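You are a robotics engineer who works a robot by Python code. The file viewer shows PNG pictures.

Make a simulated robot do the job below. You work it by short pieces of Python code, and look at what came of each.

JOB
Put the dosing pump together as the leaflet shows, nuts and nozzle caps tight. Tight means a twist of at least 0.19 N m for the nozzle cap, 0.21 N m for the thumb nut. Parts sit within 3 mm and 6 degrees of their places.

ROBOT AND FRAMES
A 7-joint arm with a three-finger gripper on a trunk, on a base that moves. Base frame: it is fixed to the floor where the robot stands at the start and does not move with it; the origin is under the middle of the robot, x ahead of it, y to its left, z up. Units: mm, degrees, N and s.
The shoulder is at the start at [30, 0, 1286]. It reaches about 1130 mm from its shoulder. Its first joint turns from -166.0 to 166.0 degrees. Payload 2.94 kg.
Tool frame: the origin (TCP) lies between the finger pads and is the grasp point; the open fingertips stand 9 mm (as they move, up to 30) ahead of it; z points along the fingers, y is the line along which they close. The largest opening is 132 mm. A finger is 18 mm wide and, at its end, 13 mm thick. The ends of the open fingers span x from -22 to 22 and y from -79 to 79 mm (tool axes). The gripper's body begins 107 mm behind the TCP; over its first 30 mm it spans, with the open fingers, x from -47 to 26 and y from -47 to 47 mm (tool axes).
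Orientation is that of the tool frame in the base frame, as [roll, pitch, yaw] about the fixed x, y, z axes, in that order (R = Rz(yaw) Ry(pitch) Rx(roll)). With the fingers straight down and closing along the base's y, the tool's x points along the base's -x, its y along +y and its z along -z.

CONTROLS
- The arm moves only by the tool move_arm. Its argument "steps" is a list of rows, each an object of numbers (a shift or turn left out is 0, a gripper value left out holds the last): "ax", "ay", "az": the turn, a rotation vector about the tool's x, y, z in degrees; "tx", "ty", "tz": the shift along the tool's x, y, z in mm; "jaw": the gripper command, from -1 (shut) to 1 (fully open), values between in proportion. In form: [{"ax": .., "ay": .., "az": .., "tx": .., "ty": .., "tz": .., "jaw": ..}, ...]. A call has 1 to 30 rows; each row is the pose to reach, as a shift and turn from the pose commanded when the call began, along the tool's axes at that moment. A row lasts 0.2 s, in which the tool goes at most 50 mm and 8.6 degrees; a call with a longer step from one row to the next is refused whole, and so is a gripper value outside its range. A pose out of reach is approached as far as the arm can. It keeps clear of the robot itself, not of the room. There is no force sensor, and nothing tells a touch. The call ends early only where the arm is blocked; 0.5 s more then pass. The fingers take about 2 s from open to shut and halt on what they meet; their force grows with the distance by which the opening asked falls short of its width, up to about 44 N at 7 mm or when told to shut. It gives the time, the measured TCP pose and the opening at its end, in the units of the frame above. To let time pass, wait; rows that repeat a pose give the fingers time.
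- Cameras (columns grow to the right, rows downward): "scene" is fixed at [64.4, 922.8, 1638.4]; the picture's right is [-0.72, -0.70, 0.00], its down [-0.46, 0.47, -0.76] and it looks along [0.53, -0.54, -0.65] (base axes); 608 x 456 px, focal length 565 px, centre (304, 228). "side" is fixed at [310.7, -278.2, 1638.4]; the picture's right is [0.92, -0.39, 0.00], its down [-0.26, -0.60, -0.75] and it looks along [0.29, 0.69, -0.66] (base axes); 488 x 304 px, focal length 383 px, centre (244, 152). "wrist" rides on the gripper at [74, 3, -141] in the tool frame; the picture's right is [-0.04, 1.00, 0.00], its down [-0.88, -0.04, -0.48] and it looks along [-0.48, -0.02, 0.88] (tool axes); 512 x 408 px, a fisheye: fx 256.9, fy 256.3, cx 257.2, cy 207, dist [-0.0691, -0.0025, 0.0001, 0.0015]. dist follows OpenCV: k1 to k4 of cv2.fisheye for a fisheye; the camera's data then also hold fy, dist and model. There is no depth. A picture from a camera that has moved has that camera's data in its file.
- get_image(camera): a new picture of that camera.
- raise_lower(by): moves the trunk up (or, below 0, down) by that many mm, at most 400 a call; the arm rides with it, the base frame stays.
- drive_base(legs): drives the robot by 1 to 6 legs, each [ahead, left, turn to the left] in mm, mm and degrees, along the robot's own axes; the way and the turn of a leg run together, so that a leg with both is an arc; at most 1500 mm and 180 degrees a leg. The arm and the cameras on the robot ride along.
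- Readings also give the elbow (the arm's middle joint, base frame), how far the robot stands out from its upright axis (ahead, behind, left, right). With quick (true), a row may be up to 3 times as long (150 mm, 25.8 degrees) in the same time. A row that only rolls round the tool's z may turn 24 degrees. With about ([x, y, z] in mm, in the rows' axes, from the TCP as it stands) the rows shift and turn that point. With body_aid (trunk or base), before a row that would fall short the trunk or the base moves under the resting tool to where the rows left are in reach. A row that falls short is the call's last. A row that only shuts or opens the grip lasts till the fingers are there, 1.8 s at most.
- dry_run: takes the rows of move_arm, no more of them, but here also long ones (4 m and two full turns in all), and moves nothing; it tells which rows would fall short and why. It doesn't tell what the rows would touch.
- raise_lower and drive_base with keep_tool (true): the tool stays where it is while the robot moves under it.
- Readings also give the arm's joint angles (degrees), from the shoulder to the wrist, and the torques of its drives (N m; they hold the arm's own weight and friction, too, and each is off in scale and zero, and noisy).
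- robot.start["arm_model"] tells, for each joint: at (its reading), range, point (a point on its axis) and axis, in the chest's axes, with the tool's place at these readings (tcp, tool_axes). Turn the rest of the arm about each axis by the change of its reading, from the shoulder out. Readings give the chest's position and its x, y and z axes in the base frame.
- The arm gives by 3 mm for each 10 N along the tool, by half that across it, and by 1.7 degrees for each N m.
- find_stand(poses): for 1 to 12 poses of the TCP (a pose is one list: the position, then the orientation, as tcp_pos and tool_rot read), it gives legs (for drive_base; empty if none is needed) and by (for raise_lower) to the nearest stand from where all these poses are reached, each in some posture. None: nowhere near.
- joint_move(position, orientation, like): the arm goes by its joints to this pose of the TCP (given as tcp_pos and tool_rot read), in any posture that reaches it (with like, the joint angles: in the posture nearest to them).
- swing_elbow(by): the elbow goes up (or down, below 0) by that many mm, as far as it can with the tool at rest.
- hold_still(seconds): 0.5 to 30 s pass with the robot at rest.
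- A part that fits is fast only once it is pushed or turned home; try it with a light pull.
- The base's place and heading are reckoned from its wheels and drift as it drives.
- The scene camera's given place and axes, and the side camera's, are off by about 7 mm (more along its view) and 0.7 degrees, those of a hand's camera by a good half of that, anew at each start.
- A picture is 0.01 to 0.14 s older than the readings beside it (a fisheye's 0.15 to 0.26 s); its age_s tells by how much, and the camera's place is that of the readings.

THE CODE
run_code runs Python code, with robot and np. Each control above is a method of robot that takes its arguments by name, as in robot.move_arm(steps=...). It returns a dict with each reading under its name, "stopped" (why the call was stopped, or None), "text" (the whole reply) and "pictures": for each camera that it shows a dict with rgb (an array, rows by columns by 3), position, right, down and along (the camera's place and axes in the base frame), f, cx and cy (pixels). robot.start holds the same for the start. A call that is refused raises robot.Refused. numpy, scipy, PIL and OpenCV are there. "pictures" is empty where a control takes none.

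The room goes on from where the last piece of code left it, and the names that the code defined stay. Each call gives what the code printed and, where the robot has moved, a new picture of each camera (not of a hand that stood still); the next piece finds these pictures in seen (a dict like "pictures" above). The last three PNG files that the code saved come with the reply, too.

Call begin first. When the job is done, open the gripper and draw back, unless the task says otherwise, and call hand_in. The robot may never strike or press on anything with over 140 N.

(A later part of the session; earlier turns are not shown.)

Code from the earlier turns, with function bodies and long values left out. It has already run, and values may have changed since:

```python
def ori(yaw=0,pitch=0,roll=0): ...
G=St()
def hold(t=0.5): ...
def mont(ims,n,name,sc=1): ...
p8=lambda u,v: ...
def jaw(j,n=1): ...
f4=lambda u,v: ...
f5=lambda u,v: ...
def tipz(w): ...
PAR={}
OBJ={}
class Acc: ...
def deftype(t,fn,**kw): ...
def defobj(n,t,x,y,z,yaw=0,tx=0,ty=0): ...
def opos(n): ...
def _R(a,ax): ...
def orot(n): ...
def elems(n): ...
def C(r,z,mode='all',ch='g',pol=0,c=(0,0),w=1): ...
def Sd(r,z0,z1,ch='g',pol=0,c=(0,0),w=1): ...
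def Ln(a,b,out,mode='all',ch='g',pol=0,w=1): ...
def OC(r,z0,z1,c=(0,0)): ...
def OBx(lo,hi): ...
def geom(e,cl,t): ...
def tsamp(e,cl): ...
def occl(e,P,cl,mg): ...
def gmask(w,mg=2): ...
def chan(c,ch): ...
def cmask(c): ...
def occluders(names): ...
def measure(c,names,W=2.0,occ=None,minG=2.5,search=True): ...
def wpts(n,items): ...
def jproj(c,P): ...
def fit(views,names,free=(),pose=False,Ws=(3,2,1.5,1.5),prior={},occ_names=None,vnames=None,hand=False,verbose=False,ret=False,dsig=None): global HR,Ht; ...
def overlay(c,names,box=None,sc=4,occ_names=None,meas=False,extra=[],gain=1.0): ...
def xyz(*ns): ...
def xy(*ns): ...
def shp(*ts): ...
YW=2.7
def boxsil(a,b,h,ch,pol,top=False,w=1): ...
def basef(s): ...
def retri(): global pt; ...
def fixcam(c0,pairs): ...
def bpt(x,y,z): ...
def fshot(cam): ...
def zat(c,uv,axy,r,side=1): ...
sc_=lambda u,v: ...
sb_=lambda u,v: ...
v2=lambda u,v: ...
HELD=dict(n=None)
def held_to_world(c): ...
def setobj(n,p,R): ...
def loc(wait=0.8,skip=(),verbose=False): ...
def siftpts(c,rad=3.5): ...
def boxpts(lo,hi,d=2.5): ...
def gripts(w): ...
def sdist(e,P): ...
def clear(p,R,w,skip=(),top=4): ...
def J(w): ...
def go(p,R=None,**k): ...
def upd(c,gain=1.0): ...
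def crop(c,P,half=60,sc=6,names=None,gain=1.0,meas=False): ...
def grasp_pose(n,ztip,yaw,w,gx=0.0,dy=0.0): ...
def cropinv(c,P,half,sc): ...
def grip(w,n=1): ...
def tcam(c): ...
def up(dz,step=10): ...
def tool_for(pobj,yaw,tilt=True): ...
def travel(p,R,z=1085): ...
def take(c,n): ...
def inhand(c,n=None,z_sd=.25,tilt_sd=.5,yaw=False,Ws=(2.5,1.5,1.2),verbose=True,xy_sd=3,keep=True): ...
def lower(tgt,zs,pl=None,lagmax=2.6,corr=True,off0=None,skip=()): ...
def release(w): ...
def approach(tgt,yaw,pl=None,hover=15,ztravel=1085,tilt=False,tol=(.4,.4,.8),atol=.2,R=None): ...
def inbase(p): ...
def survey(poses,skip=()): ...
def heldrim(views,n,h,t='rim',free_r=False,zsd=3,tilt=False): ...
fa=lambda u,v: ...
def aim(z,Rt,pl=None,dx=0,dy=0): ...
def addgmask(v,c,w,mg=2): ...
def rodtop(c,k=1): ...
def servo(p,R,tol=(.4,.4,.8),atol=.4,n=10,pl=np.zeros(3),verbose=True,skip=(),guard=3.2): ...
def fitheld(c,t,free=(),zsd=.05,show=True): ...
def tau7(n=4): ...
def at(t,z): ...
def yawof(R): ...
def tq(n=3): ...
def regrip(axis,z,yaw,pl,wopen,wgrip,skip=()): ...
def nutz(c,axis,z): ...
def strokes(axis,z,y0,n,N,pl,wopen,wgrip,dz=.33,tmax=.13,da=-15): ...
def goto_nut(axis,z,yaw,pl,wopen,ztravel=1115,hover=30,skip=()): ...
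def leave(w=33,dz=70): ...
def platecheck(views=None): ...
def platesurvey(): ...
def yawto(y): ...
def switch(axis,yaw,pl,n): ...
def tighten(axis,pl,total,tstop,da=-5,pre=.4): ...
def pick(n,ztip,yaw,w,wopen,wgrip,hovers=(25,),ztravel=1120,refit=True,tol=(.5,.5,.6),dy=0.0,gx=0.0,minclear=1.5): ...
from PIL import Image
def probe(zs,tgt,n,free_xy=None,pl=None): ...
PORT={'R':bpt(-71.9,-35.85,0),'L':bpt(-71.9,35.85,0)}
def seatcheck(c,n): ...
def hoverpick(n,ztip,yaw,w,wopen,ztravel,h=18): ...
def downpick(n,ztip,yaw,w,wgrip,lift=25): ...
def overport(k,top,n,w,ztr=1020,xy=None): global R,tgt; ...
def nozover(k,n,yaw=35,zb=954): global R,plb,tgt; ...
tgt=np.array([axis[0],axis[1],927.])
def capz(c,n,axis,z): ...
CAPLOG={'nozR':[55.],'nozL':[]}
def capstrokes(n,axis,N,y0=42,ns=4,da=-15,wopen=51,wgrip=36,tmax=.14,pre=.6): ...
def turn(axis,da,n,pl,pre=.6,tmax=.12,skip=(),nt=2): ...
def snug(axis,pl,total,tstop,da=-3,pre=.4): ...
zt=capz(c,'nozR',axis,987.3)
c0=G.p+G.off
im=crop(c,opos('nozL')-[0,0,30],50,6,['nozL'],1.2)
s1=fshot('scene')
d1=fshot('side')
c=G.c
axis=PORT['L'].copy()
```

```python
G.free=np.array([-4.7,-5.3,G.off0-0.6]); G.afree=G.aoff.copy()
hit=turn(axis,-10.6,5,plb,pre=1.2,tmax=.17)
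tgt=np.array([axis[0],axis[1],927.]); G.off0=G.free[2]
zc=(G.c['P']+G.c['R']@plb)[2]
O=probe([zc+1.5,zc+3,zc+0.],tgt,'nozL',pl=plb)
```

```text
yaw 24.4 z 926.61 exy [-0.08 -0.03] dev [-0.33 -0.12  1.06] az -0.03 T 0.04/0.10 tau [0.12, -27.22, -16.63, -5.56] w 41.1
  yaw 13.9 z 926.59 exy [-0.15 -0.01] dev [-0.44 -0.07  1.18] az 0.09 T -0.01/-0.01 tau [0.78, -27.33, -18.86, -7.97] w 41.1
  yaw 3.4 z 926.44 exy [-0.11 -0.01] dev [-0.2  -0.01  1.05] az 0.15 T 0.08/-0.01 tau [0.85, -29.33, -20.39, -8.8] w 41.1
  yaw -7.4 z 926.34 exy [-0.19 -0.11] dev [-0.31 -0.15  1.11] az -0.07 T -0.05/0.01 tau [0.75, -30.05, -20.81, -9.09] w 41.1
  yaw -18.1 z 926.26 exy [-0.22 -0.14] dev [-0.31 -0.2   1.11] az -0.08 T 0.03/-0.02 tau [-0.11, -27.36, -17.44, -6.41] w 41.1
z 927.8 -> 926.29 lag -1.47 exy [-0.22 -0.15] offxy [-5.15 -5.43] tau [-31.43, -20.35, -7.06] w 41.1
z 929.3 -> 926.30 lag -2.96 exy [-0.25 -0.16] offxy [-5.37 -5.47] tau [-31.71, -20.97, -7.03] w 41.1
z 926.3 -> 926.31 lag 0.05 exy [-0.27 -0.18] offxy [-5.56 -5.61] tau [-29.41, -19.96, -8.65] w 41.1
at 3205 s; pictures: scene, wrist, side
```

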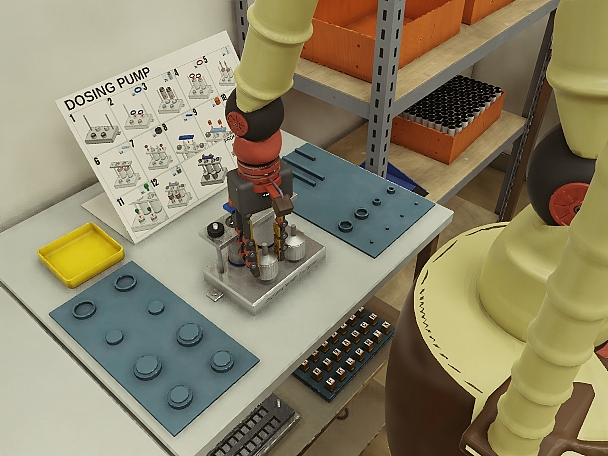

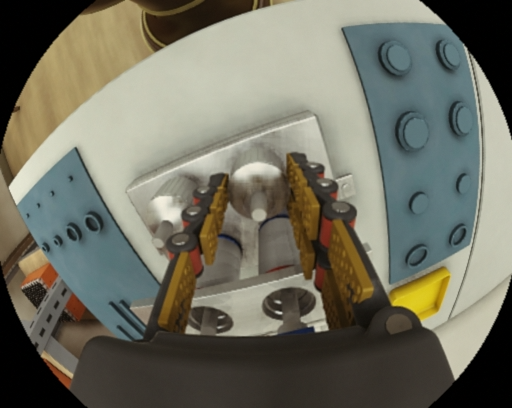

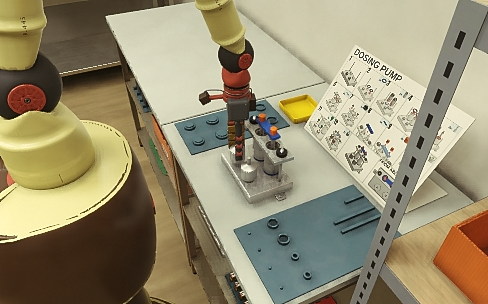

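```python
HELD['n']=None; CAPLOG['nozL']=[53.]; G.zcap=926.3
hit=capstrokes('nozL',axis,8,tmax=.18,wopen=50)
```

```text
ok tipz 992.45 za 926.8 sank 0.59 exy [ 0.38 -0.28] T ['-0.02/0.08', '0.08/0.09', '0.01/-0.01', '0.01/0.11'] w 41.3 total 113
ok tipz 992.25 za 926.4 sank 0.65 exy [-0.3   0.01] T ['-0.24/0.02', '0.02/-0.03', '0.06/0.09', '0.07/0.06'] w 40.9 total 173
ok tipz 992.28 za 926.5 sank 0.71 exy [-0.53  0.14] T ['0.17/0.08', '0.09/0.01', '0.03/0.09', '0.08/-0.01'] w 40.8 total 233
ok tipz 992.28 za 926.3 sank 0.57 exy [-0.4   0.05] T ['-0.02/0.06', '0.06/0.05', '0.04/0.08', '0.02/0.02'] w 40.8 total 293
ok tipz 991.51 za 925.1 sank 0.58 exy [0.16 0.04] T ['0.07/0.07', '0.07/0.04', '0.01/0.03', '-0.03/-0.07'] w 40.8 total 352
ok tipz 991.55 za 924.0 sank 0.58 exy [-0.67  0.05] T ['0.02/-0.10', '0.05/0.05', '0.09/0.03', '0.09/0.02'] w 40.6 total 412
ok tipz 990.99 za 925.4 sank 0.51 exy [-0.73  0.08] T ['0.07/0.07', '0.10/0.07', '0.08/0.03', '0.01/-0.01'] w 40.8 total 472
ok tipz 990.49 za 924.5 sank 0.51 exy [0.06 0.06] T ['0.05/0.01', '0.07/0.04', '0.08/0.05', '0.07/0.16'] w 40.7 total 532
at 3338 s; pictures: scene, wrist, side
```

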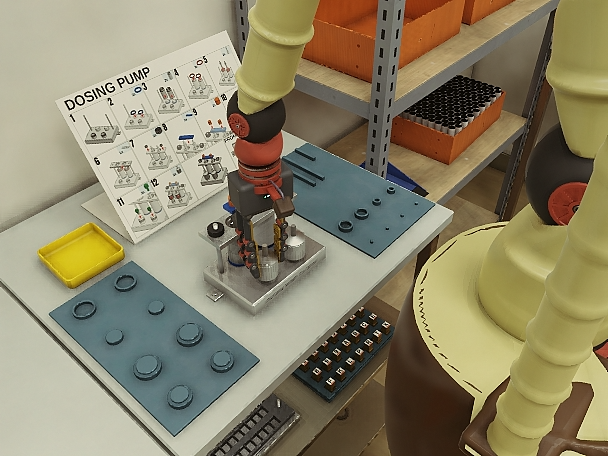

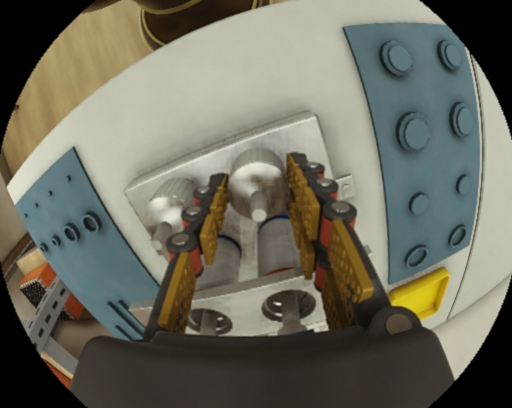

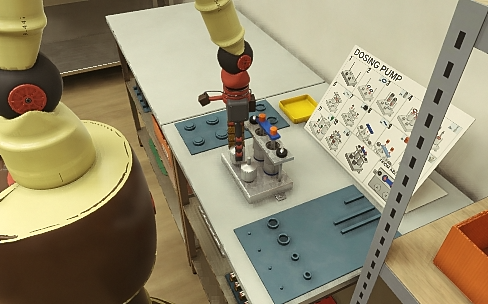

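```python
hit=capstrokes('nozL',axis,11,tmax=.18,wopen=50)
```

```text
ok tipz 990.40 za 924.6 sank 0.68 exy [-0.21  0.12] T ['0.06/-0.07', '0.01/0.05', '0.08/-0.05', '0.04/-0.04'] w 40.9 total 592
ok tipz 989.95 za 924.5 sank 0.60 exy [-0.56  0.1 ] T ['0.06/-0.01', '-0.04/-0.02', '0.02/-0.08', '0.07/0.06'] w 40.8 total 652
ok tipz 989.86 za 924.4 sank 0.58 exy [-0.27  0.16] T ['-0.02/0.09', '0.04/0.08', '-0.02/0.02', '0.04/-0.01'] w 40.7 total 712
ok tipz 989.38 za 923.8 sank 0.60 exy [-0.74  0.39] T ['0.08/-0.04', '0.09/0.07', '0.01/0.12', '0.12/0.05'] w 40.9 total 772
ok tipz 989.38 za 923.6 sank 0.61 exy [0.08 0.27] T ['0.06/0.04', '-0.02/-0.01', '0.08/0.08', '0.10/0.02'] w 40.4 total 831
ok tipz 988.51 za 922.2 sank 0.45 exy [0.24 0.22] T ['-0.01/0.04', '0.03/0.03', '-0.01/-0.04', '-0.08/0.01'] w 40.9 total 891
ok tipz 988.73 za 922.0 sank 0.62 exy [0.45 0.19] T ['0.04/0.08', '0.11/-0.04', '0.08/0.01', '-0.01/0.05'] w 41.0 total 951
ok tipz 988.26 za 922.2 sank 0.50 exy [-0.66  0.52] T ['0.03/0.09', '-0.03/-0.01', '0.06/-0.01', '0.08/0.02'] w 40.4 total 1011
ok tipz 987.93 za 922.5 sank 0.57 exy [0.34 0.35] T ['0.09/0.01', '-0.03/0.05', '-0.01/0.10', '0.24/0.30'] w 40.4 total 1071
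regrip True free [-4.8  -5.33  1.33] end [-4.57 -5.58  1.26] z 922.48 exy [-0.25  0.29] w 40.4
  yaw 27.2 z 922.33 exy [-0.16  0.45] dev [0.03 0.24 0.44] az 0.12 T 0.09/0.01 tau [2.87, -28.16, -18.19, -7.28] w 40.4
  yaw 12.1 z 922.22 exy [-0.05  0.5 ] dev [0.06 0.24 0.48] az 0.07 T -0.03/0.05 tau [2.62, -29.41, -19.35, -7.55] w 40.4
  yaw -2.9 z 922.01 exy [0.21 0.5 ] dev [0.23 0.17 0.39] az 0.00 T -0.01/0.10 tau [0.51, -27.3, -17.25, -5.29] w 40.4
  yaw -17.7 z 921.91 exy [0.34 0.35] dev [ 0.24 -0.02  0.49] az 0.22 T 0.24/0.30 tau [-0.43, -27.72, -18.08, -6.6] w 40.4
at 3498 s; pictures: scene, wrist, side
```

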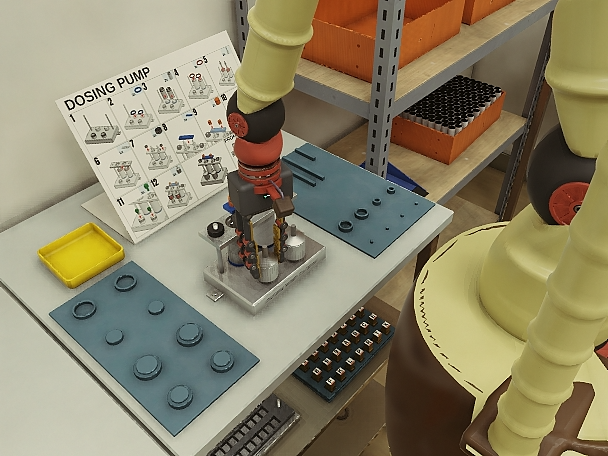

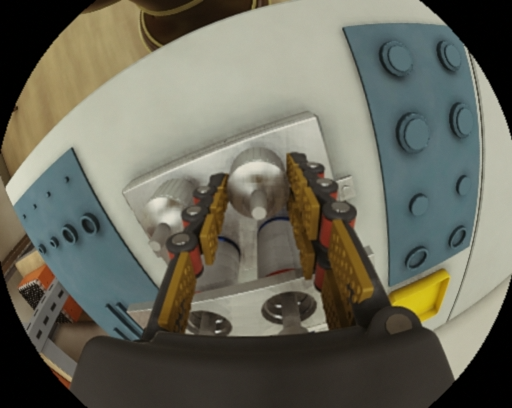

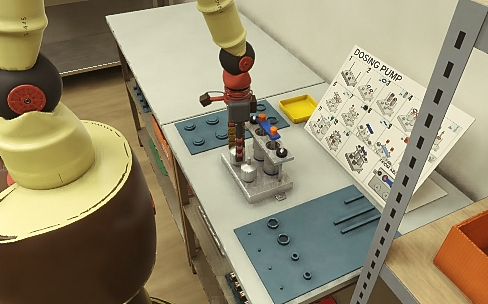

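```python
c=regrip(axis,921.3,35,plb,50,33); print('tipz',capz(G.copen,'nozL',axis,987.5))
print(snug(axis,plb,45,.45))
```

```text
regrip True free [-4.47 -4.43  1.4 ] end [-4.85 -4.33  1.29] z 921.77 exy [0.01 0.06] w 41.0
tipz 987.5898917573472
  yaw 32.7 T 0.29 rest 0.25 az 0.39 z 921.75 exy [0.01 0.03] w 41.0
  yaw 29.5 T 0.27 rest 0.27 az 0.25 z 921.76 exy [0.01 0.07] w 41.0
  yaw 26.6 T 0.33 rest 0.31 az 0.32 z 921.74 exy [0.01 0.13] w 41.0
  yaw 23.8 T 0.44 rest 0.44 az 0.50 z 921.67 exy [0.04 0.11] w 41.0
  yaw 20.8 T 0.32 rest 0.38 az 0.57 z 921.68 exy [0.06 0.13] w 41.0
  yaw 17.9 T 0.46 rest 0.41 az 0.64 z 921.66 exy [0.06 0.13] w 41.0
  yaw 15.1 T 0.57 rest 0.61 az 0.87 z 921.59 exy [0.13 0.04] w 41.0
True
at 3514 s; pictures: scene, wrist, side
```

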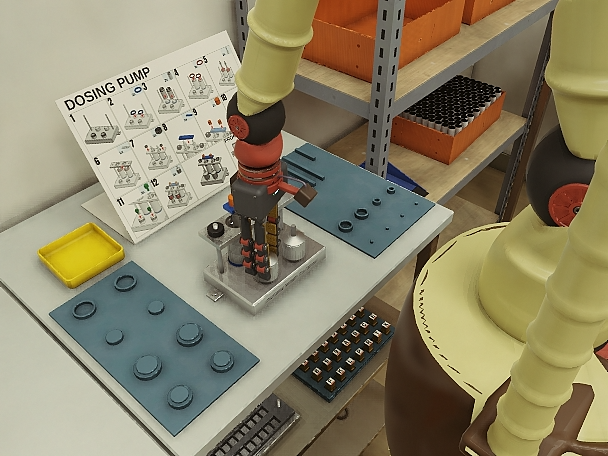

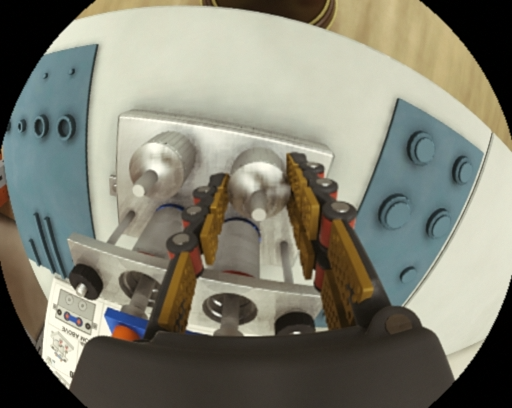

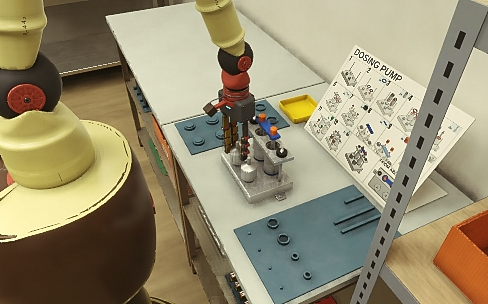

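```python
jaw(J(51)); c=loc(); print('tipz',capz(c,'nozL',axis,987.5))
up(15,5); up(55,15)
c0=G.p+G.off; go([c0[0]-15,c0[1],1130],step=20)
ctr=bpt(0,0,0)
V=survey([([ctr[0]-40,ctr[1],1130],0),([ctr[0]+20,ctr[1],1125],0),([ctr[0]-10,ctr[1],1130],-70),([ctr[0]-10,ctr[1],1130],70),([ctr[0]-120,ctr[1],1060],0)][:4])
go([ctr[0]-120,ctr[1],1130],ori(YW)); V+=survey([([ctr[0]-130,ctr[1]+45,1060],0)])
for n in ['nozL','nozR','orL','orR','nut1','nut2']:
    fit(V,[n],xyz(n),occ_names=list(OBJ),verbose=1); print('   ',inbase(opos(n)))
fit(V,['yoke'],xyz('yoke')+['yoke:yaw','yoke:tx'],occ_names=list(OBJ),verbose=1); print('   ',inbase(opos('yoke')))
o={k:PAR[k] for k in PAR if k.startswith('plate:')}
fit(V,['plate'],xyz('plate')+['plate:yaw','plate:tx'],occ_names=list(OBJ),verbose=1); print('   ',inbase(opos('plate')))
s1=fshot('scene'); d1=fshot('side')
mont([crop(v,ctr+[-30,0,70],105,3,None,1.1) for v in V[:4]],2,'/tmp/a.png')
mont([crop(s1,ctr+[-30,0,60],80,5,None,1.1),crop(d1,ctr+[-30,0,60],80,5,None,1.1)],2,'/tmp/b.png')
```

```text
tipz 987.5906789634107
nozL    x=599.79(0.09) y=468.18(0.12) z=987.62(0.33) n 256 mad 0.18 
    [-71.9   35.87  76.62]
nozR    x=602.99(0.13) y=396.25(0.13) z=987.32(0.63) n 222 mad 0.25 
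    [-72.01 -36.13  76.31]
orL     x=671.89(0.09) y=468.11(0.07) z=1055.65(0.19) n 208 mad 0.23 
    [  0.11  32.5  144.64]
orR     x=674.72(0.10) y=404.75(0.08) z=1055.71(0.28) n 162 mad 0.17 
    [  0.03 -30.93 144.7 ]
nut1    x=669.92(0.08) y=513.49(0.08) z=1016.25(0.20) n 217 mad 0.15 
    [  0.22  77.92 105.24]
nut2    x=676.95(0.09) y=357.71(0.11) z=1016.22(0.33) n 190 mad 0.14 
    [  0.1  -78.02 105.22]
yoke    x=674.54(0.08) y=435.76(0.16) z=1037.81(0.24) yaw=2.74(0.20) tx=2.21(0.62) n 163 mad 0.39 
    [  1.27   0.06 126.8 ]
plate   x=673.15(0.06) y=435.37(0.06) z=1001.16(0.18) yaw=1.93(0.08) tx=0.11(0.23) n 594 mad 0.21 
    [-0.13 -0.26 90.15]
at 3537 s; pictures: scene, wrist, side, a.png, b.png
```

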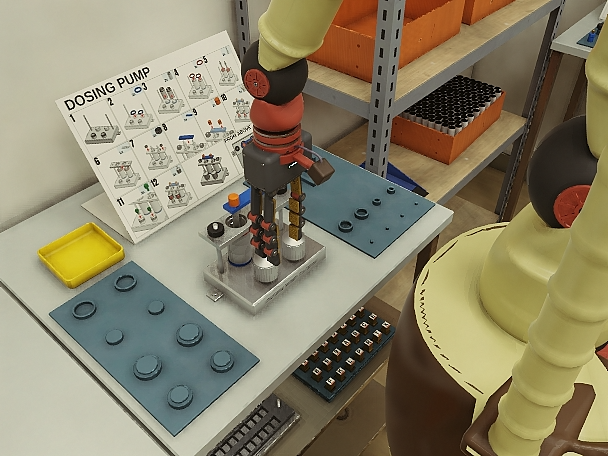

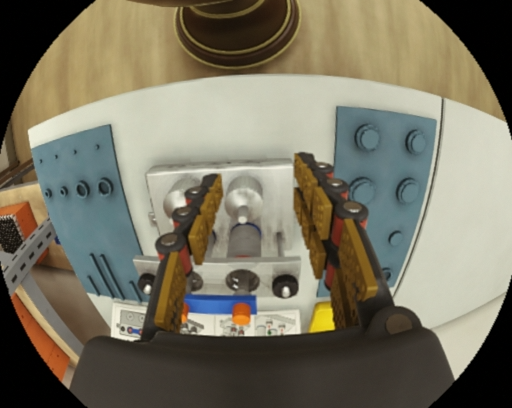

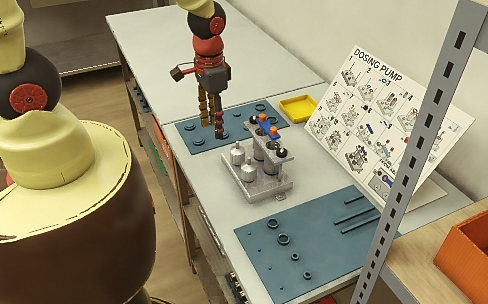

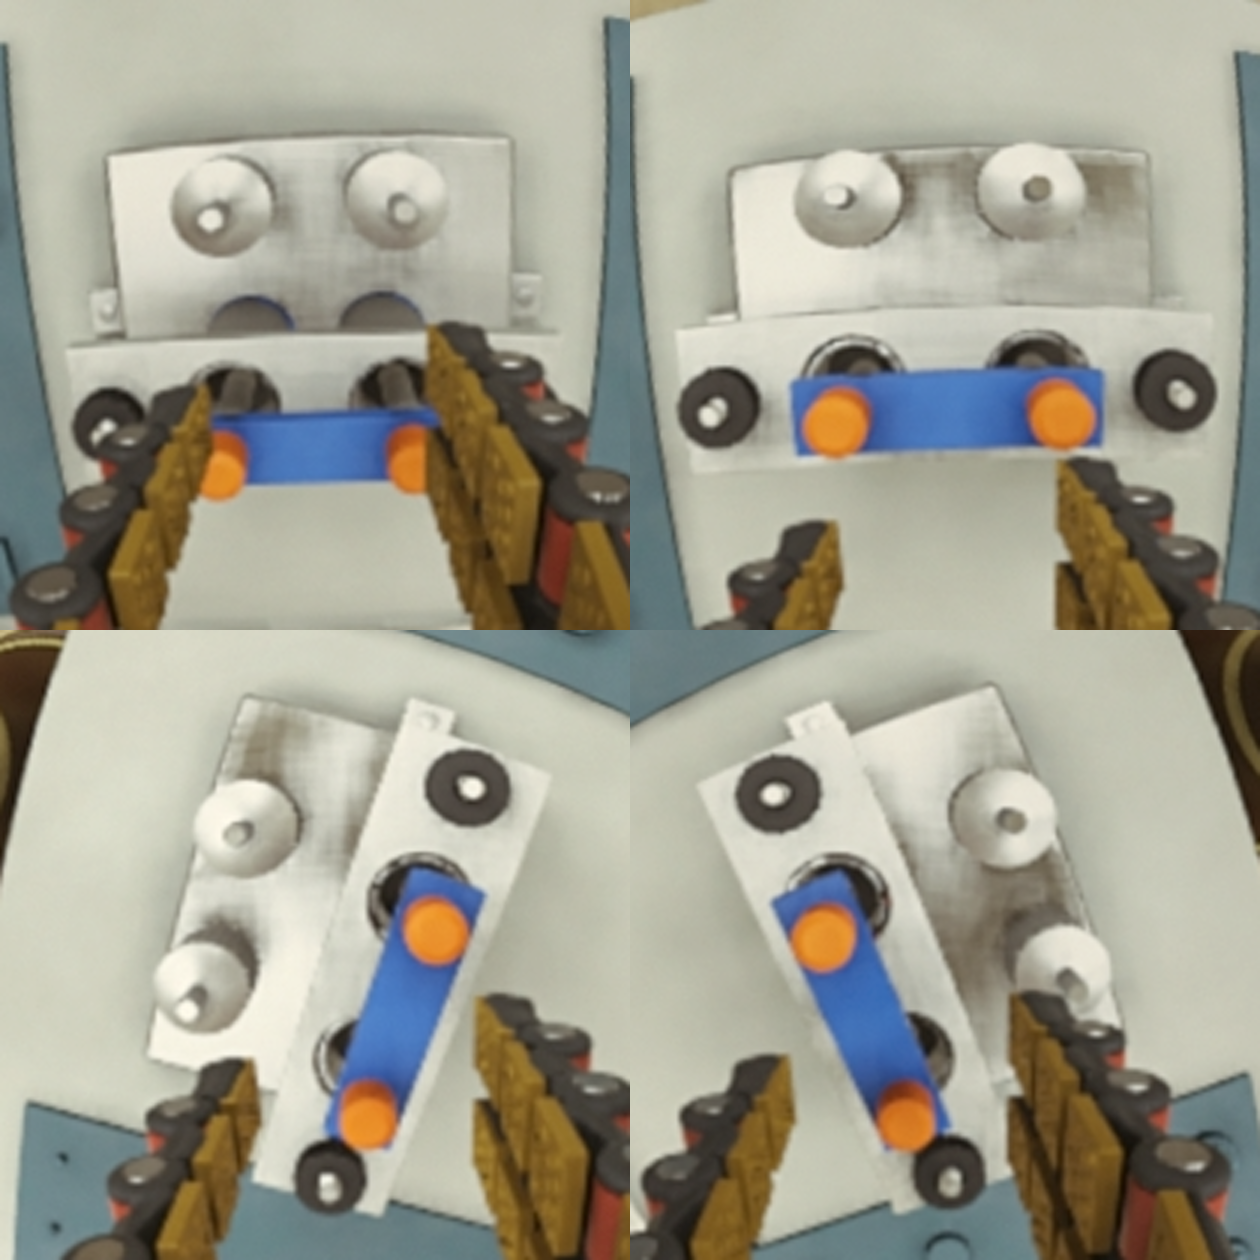

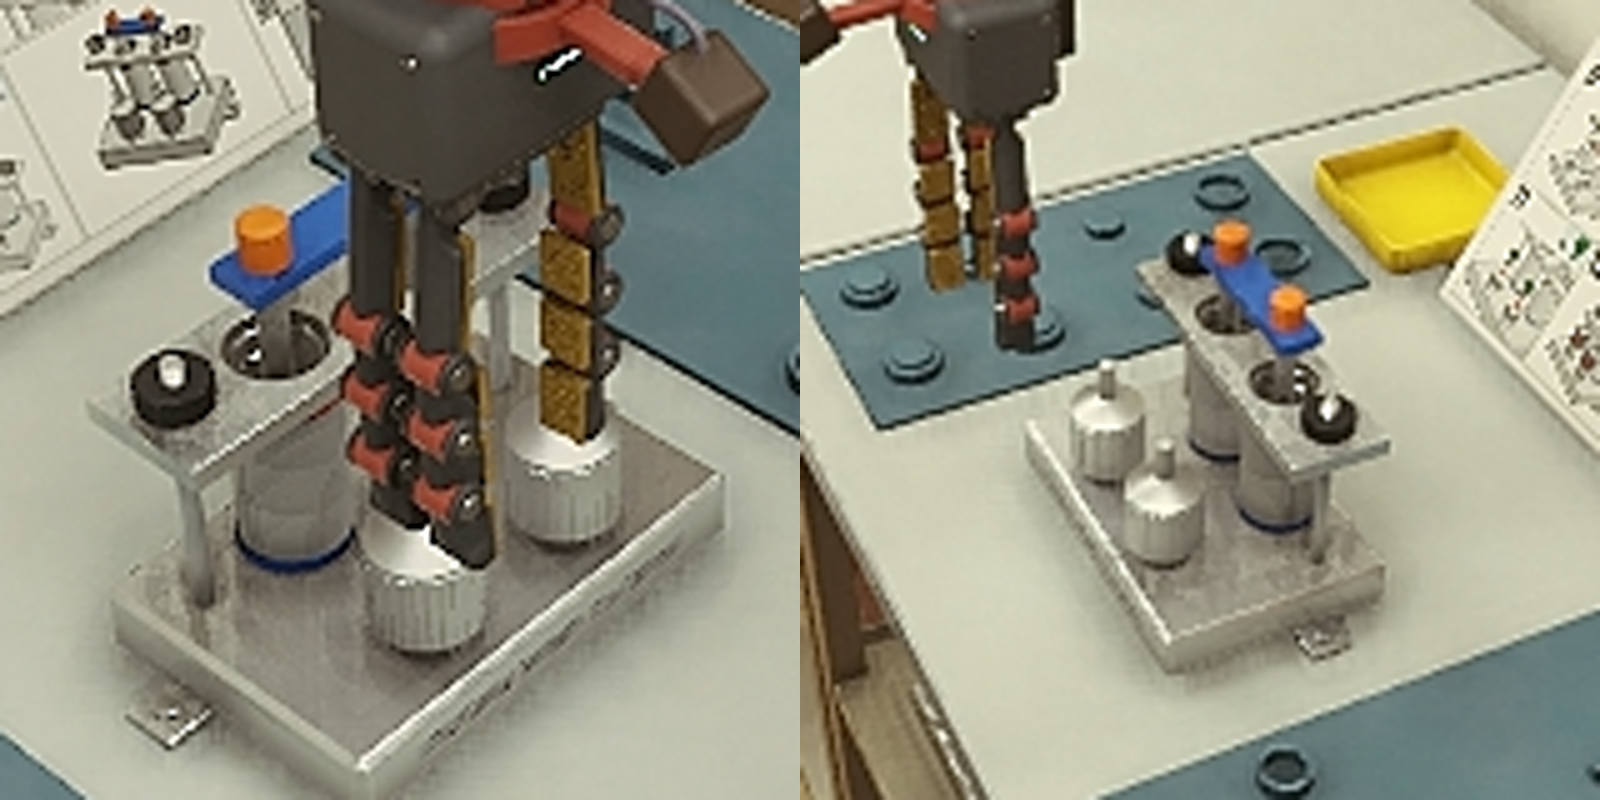

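```python
c0=G.p+G.off; go([c0[0],c0[1],1200],step=25)
jaw(1.0)
go([640,400,1230],ori(YW,pitch=20),step=25)
go([740,385,1150],ori(YW,pitch=25),step=20)
print(clear(np.array([740,385,1150]),ori(YW,pitch=25),132))
hold(1.0) if callable(hold) else None
w=robot.get_image(camera='wrist')['pictures']['wrist']
Image.fromarray(w['rgb']).resize((1536,1224),Image.BICUBIC).save('/tmp/a.png')
```

```text
[(86.8, 'orL'), (93.3, 'pis1'), (95.8, 'orR'), (99.9, 'yoke')]
at 3546 s; pictures: scene, wrist, side, a.png
```

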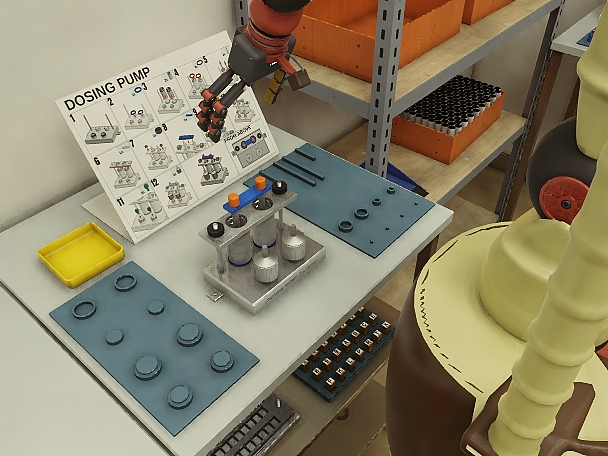

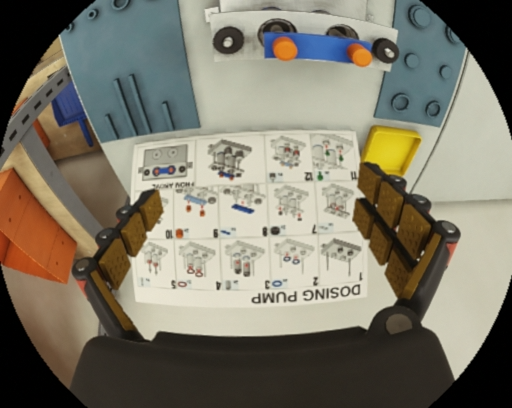

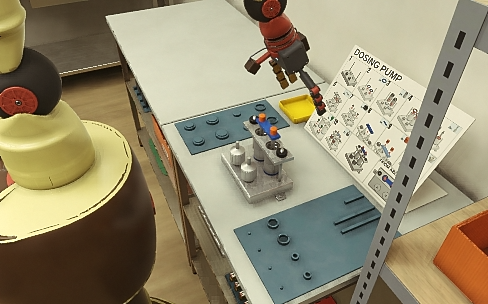

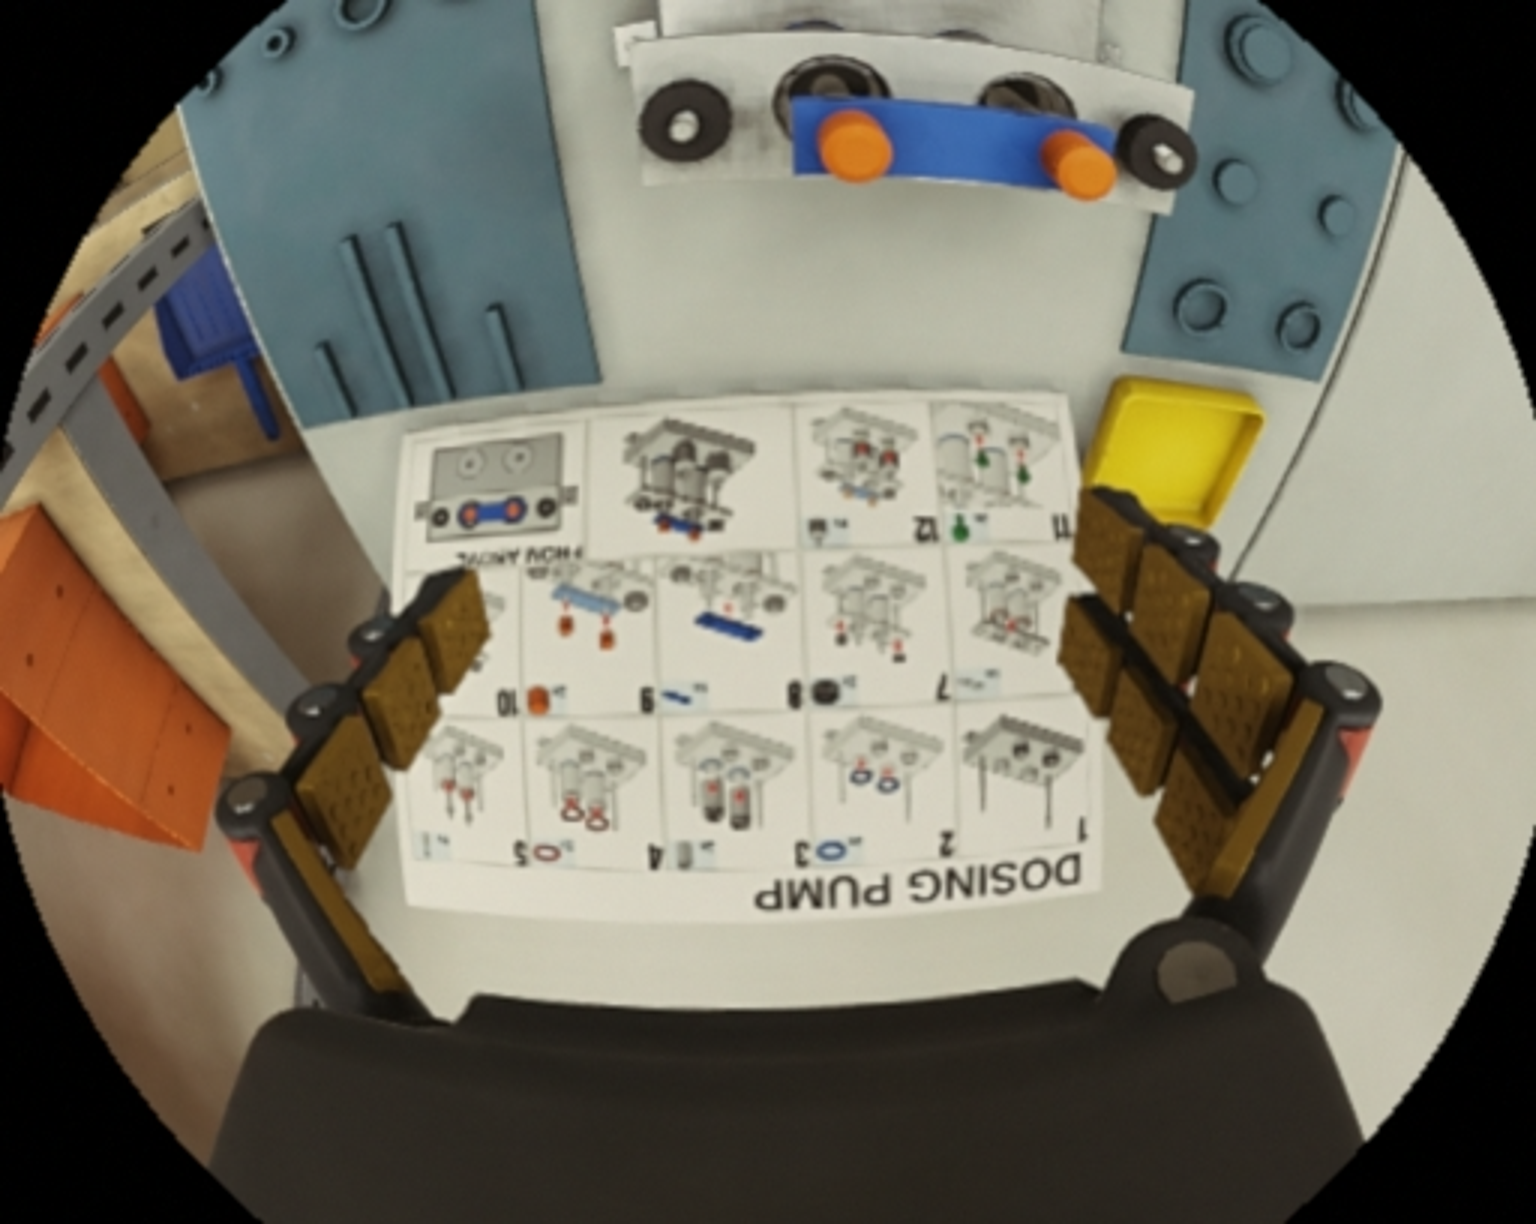

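```python
go([660,390,1230],ori(YW,pitch=10),step=25)
go([560,330,1240],ori(YW),step=25)
r=robot.hold_still(seconds=5); print(r['text'][:400])
s1=fshot('scene'); d1=fshot('side')
mont([crop(s1,ctr+[-30,0,60],80,5,None,1.1),crop(d1,ctr+[-30,0,60],80,5,None,1.1)],2,'/tmp/b.png')
```

```text
clock: 3553.6
tcp_pos: [559.3, 327.3, 1241.2]
tool_rot: [-179.9, 0.4, -177.1]
gripper_width: 132.0
joint angles: [9.8, -14.0, 27.7, 114.4, 0.1, 51.4, -12.5]
joint torques: [1.03, -17.65, -17.36, -13.12, 0.19, -0.04, -0.26]
elbow: [209.1, 387.1, 1732.4]
trunk travel left (down, up): [-371.0, 169.0]
robot x, y, heading: [138.0, 393.3, 0.2]
stands out: [475.0, 279.0, 303.0, 270.0]
chest position: [14
at 3554 s; pictures: scene, wrist, side, b.png
```

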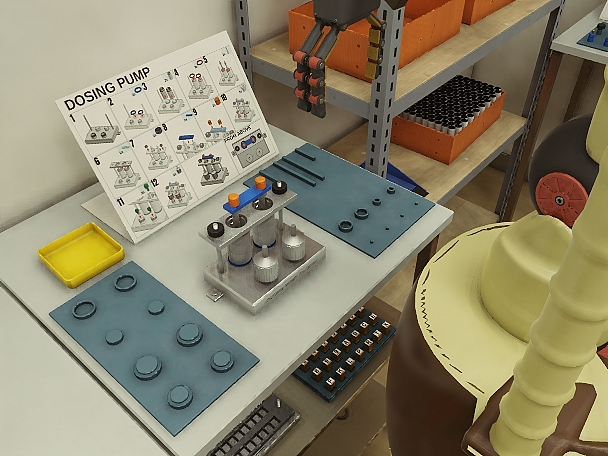

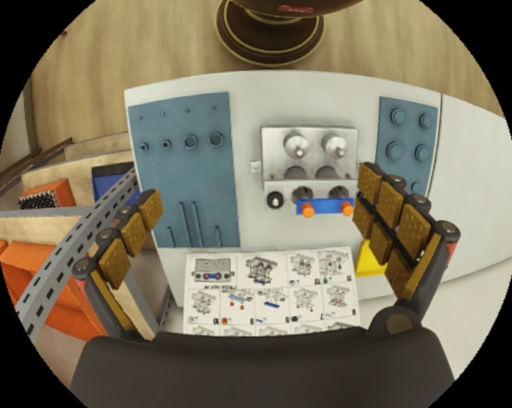

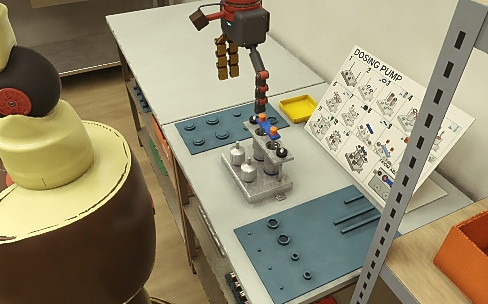

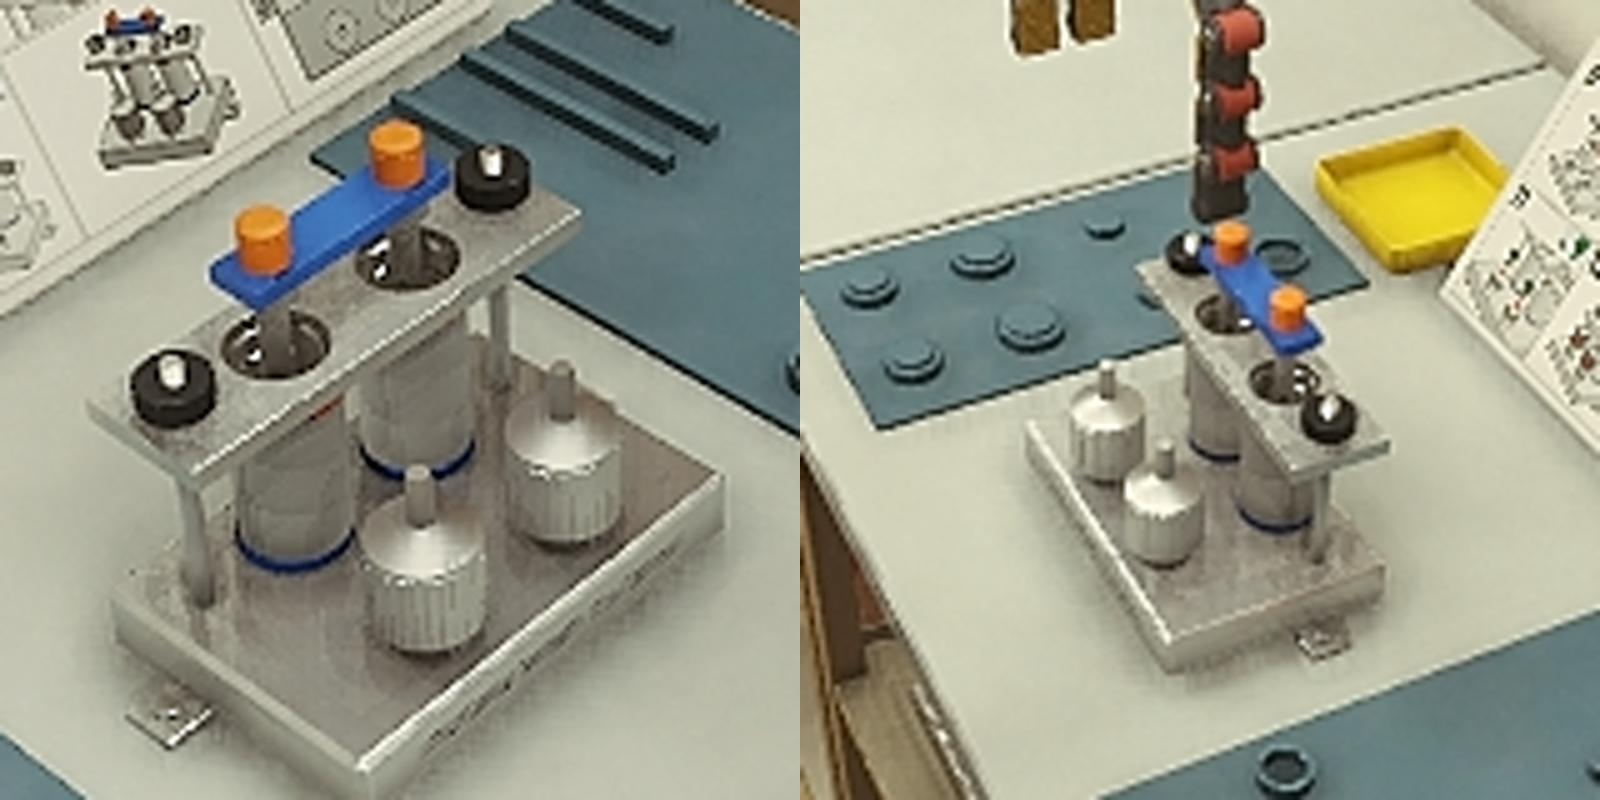

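Request:
hand_in()

```text
Handed in.
```

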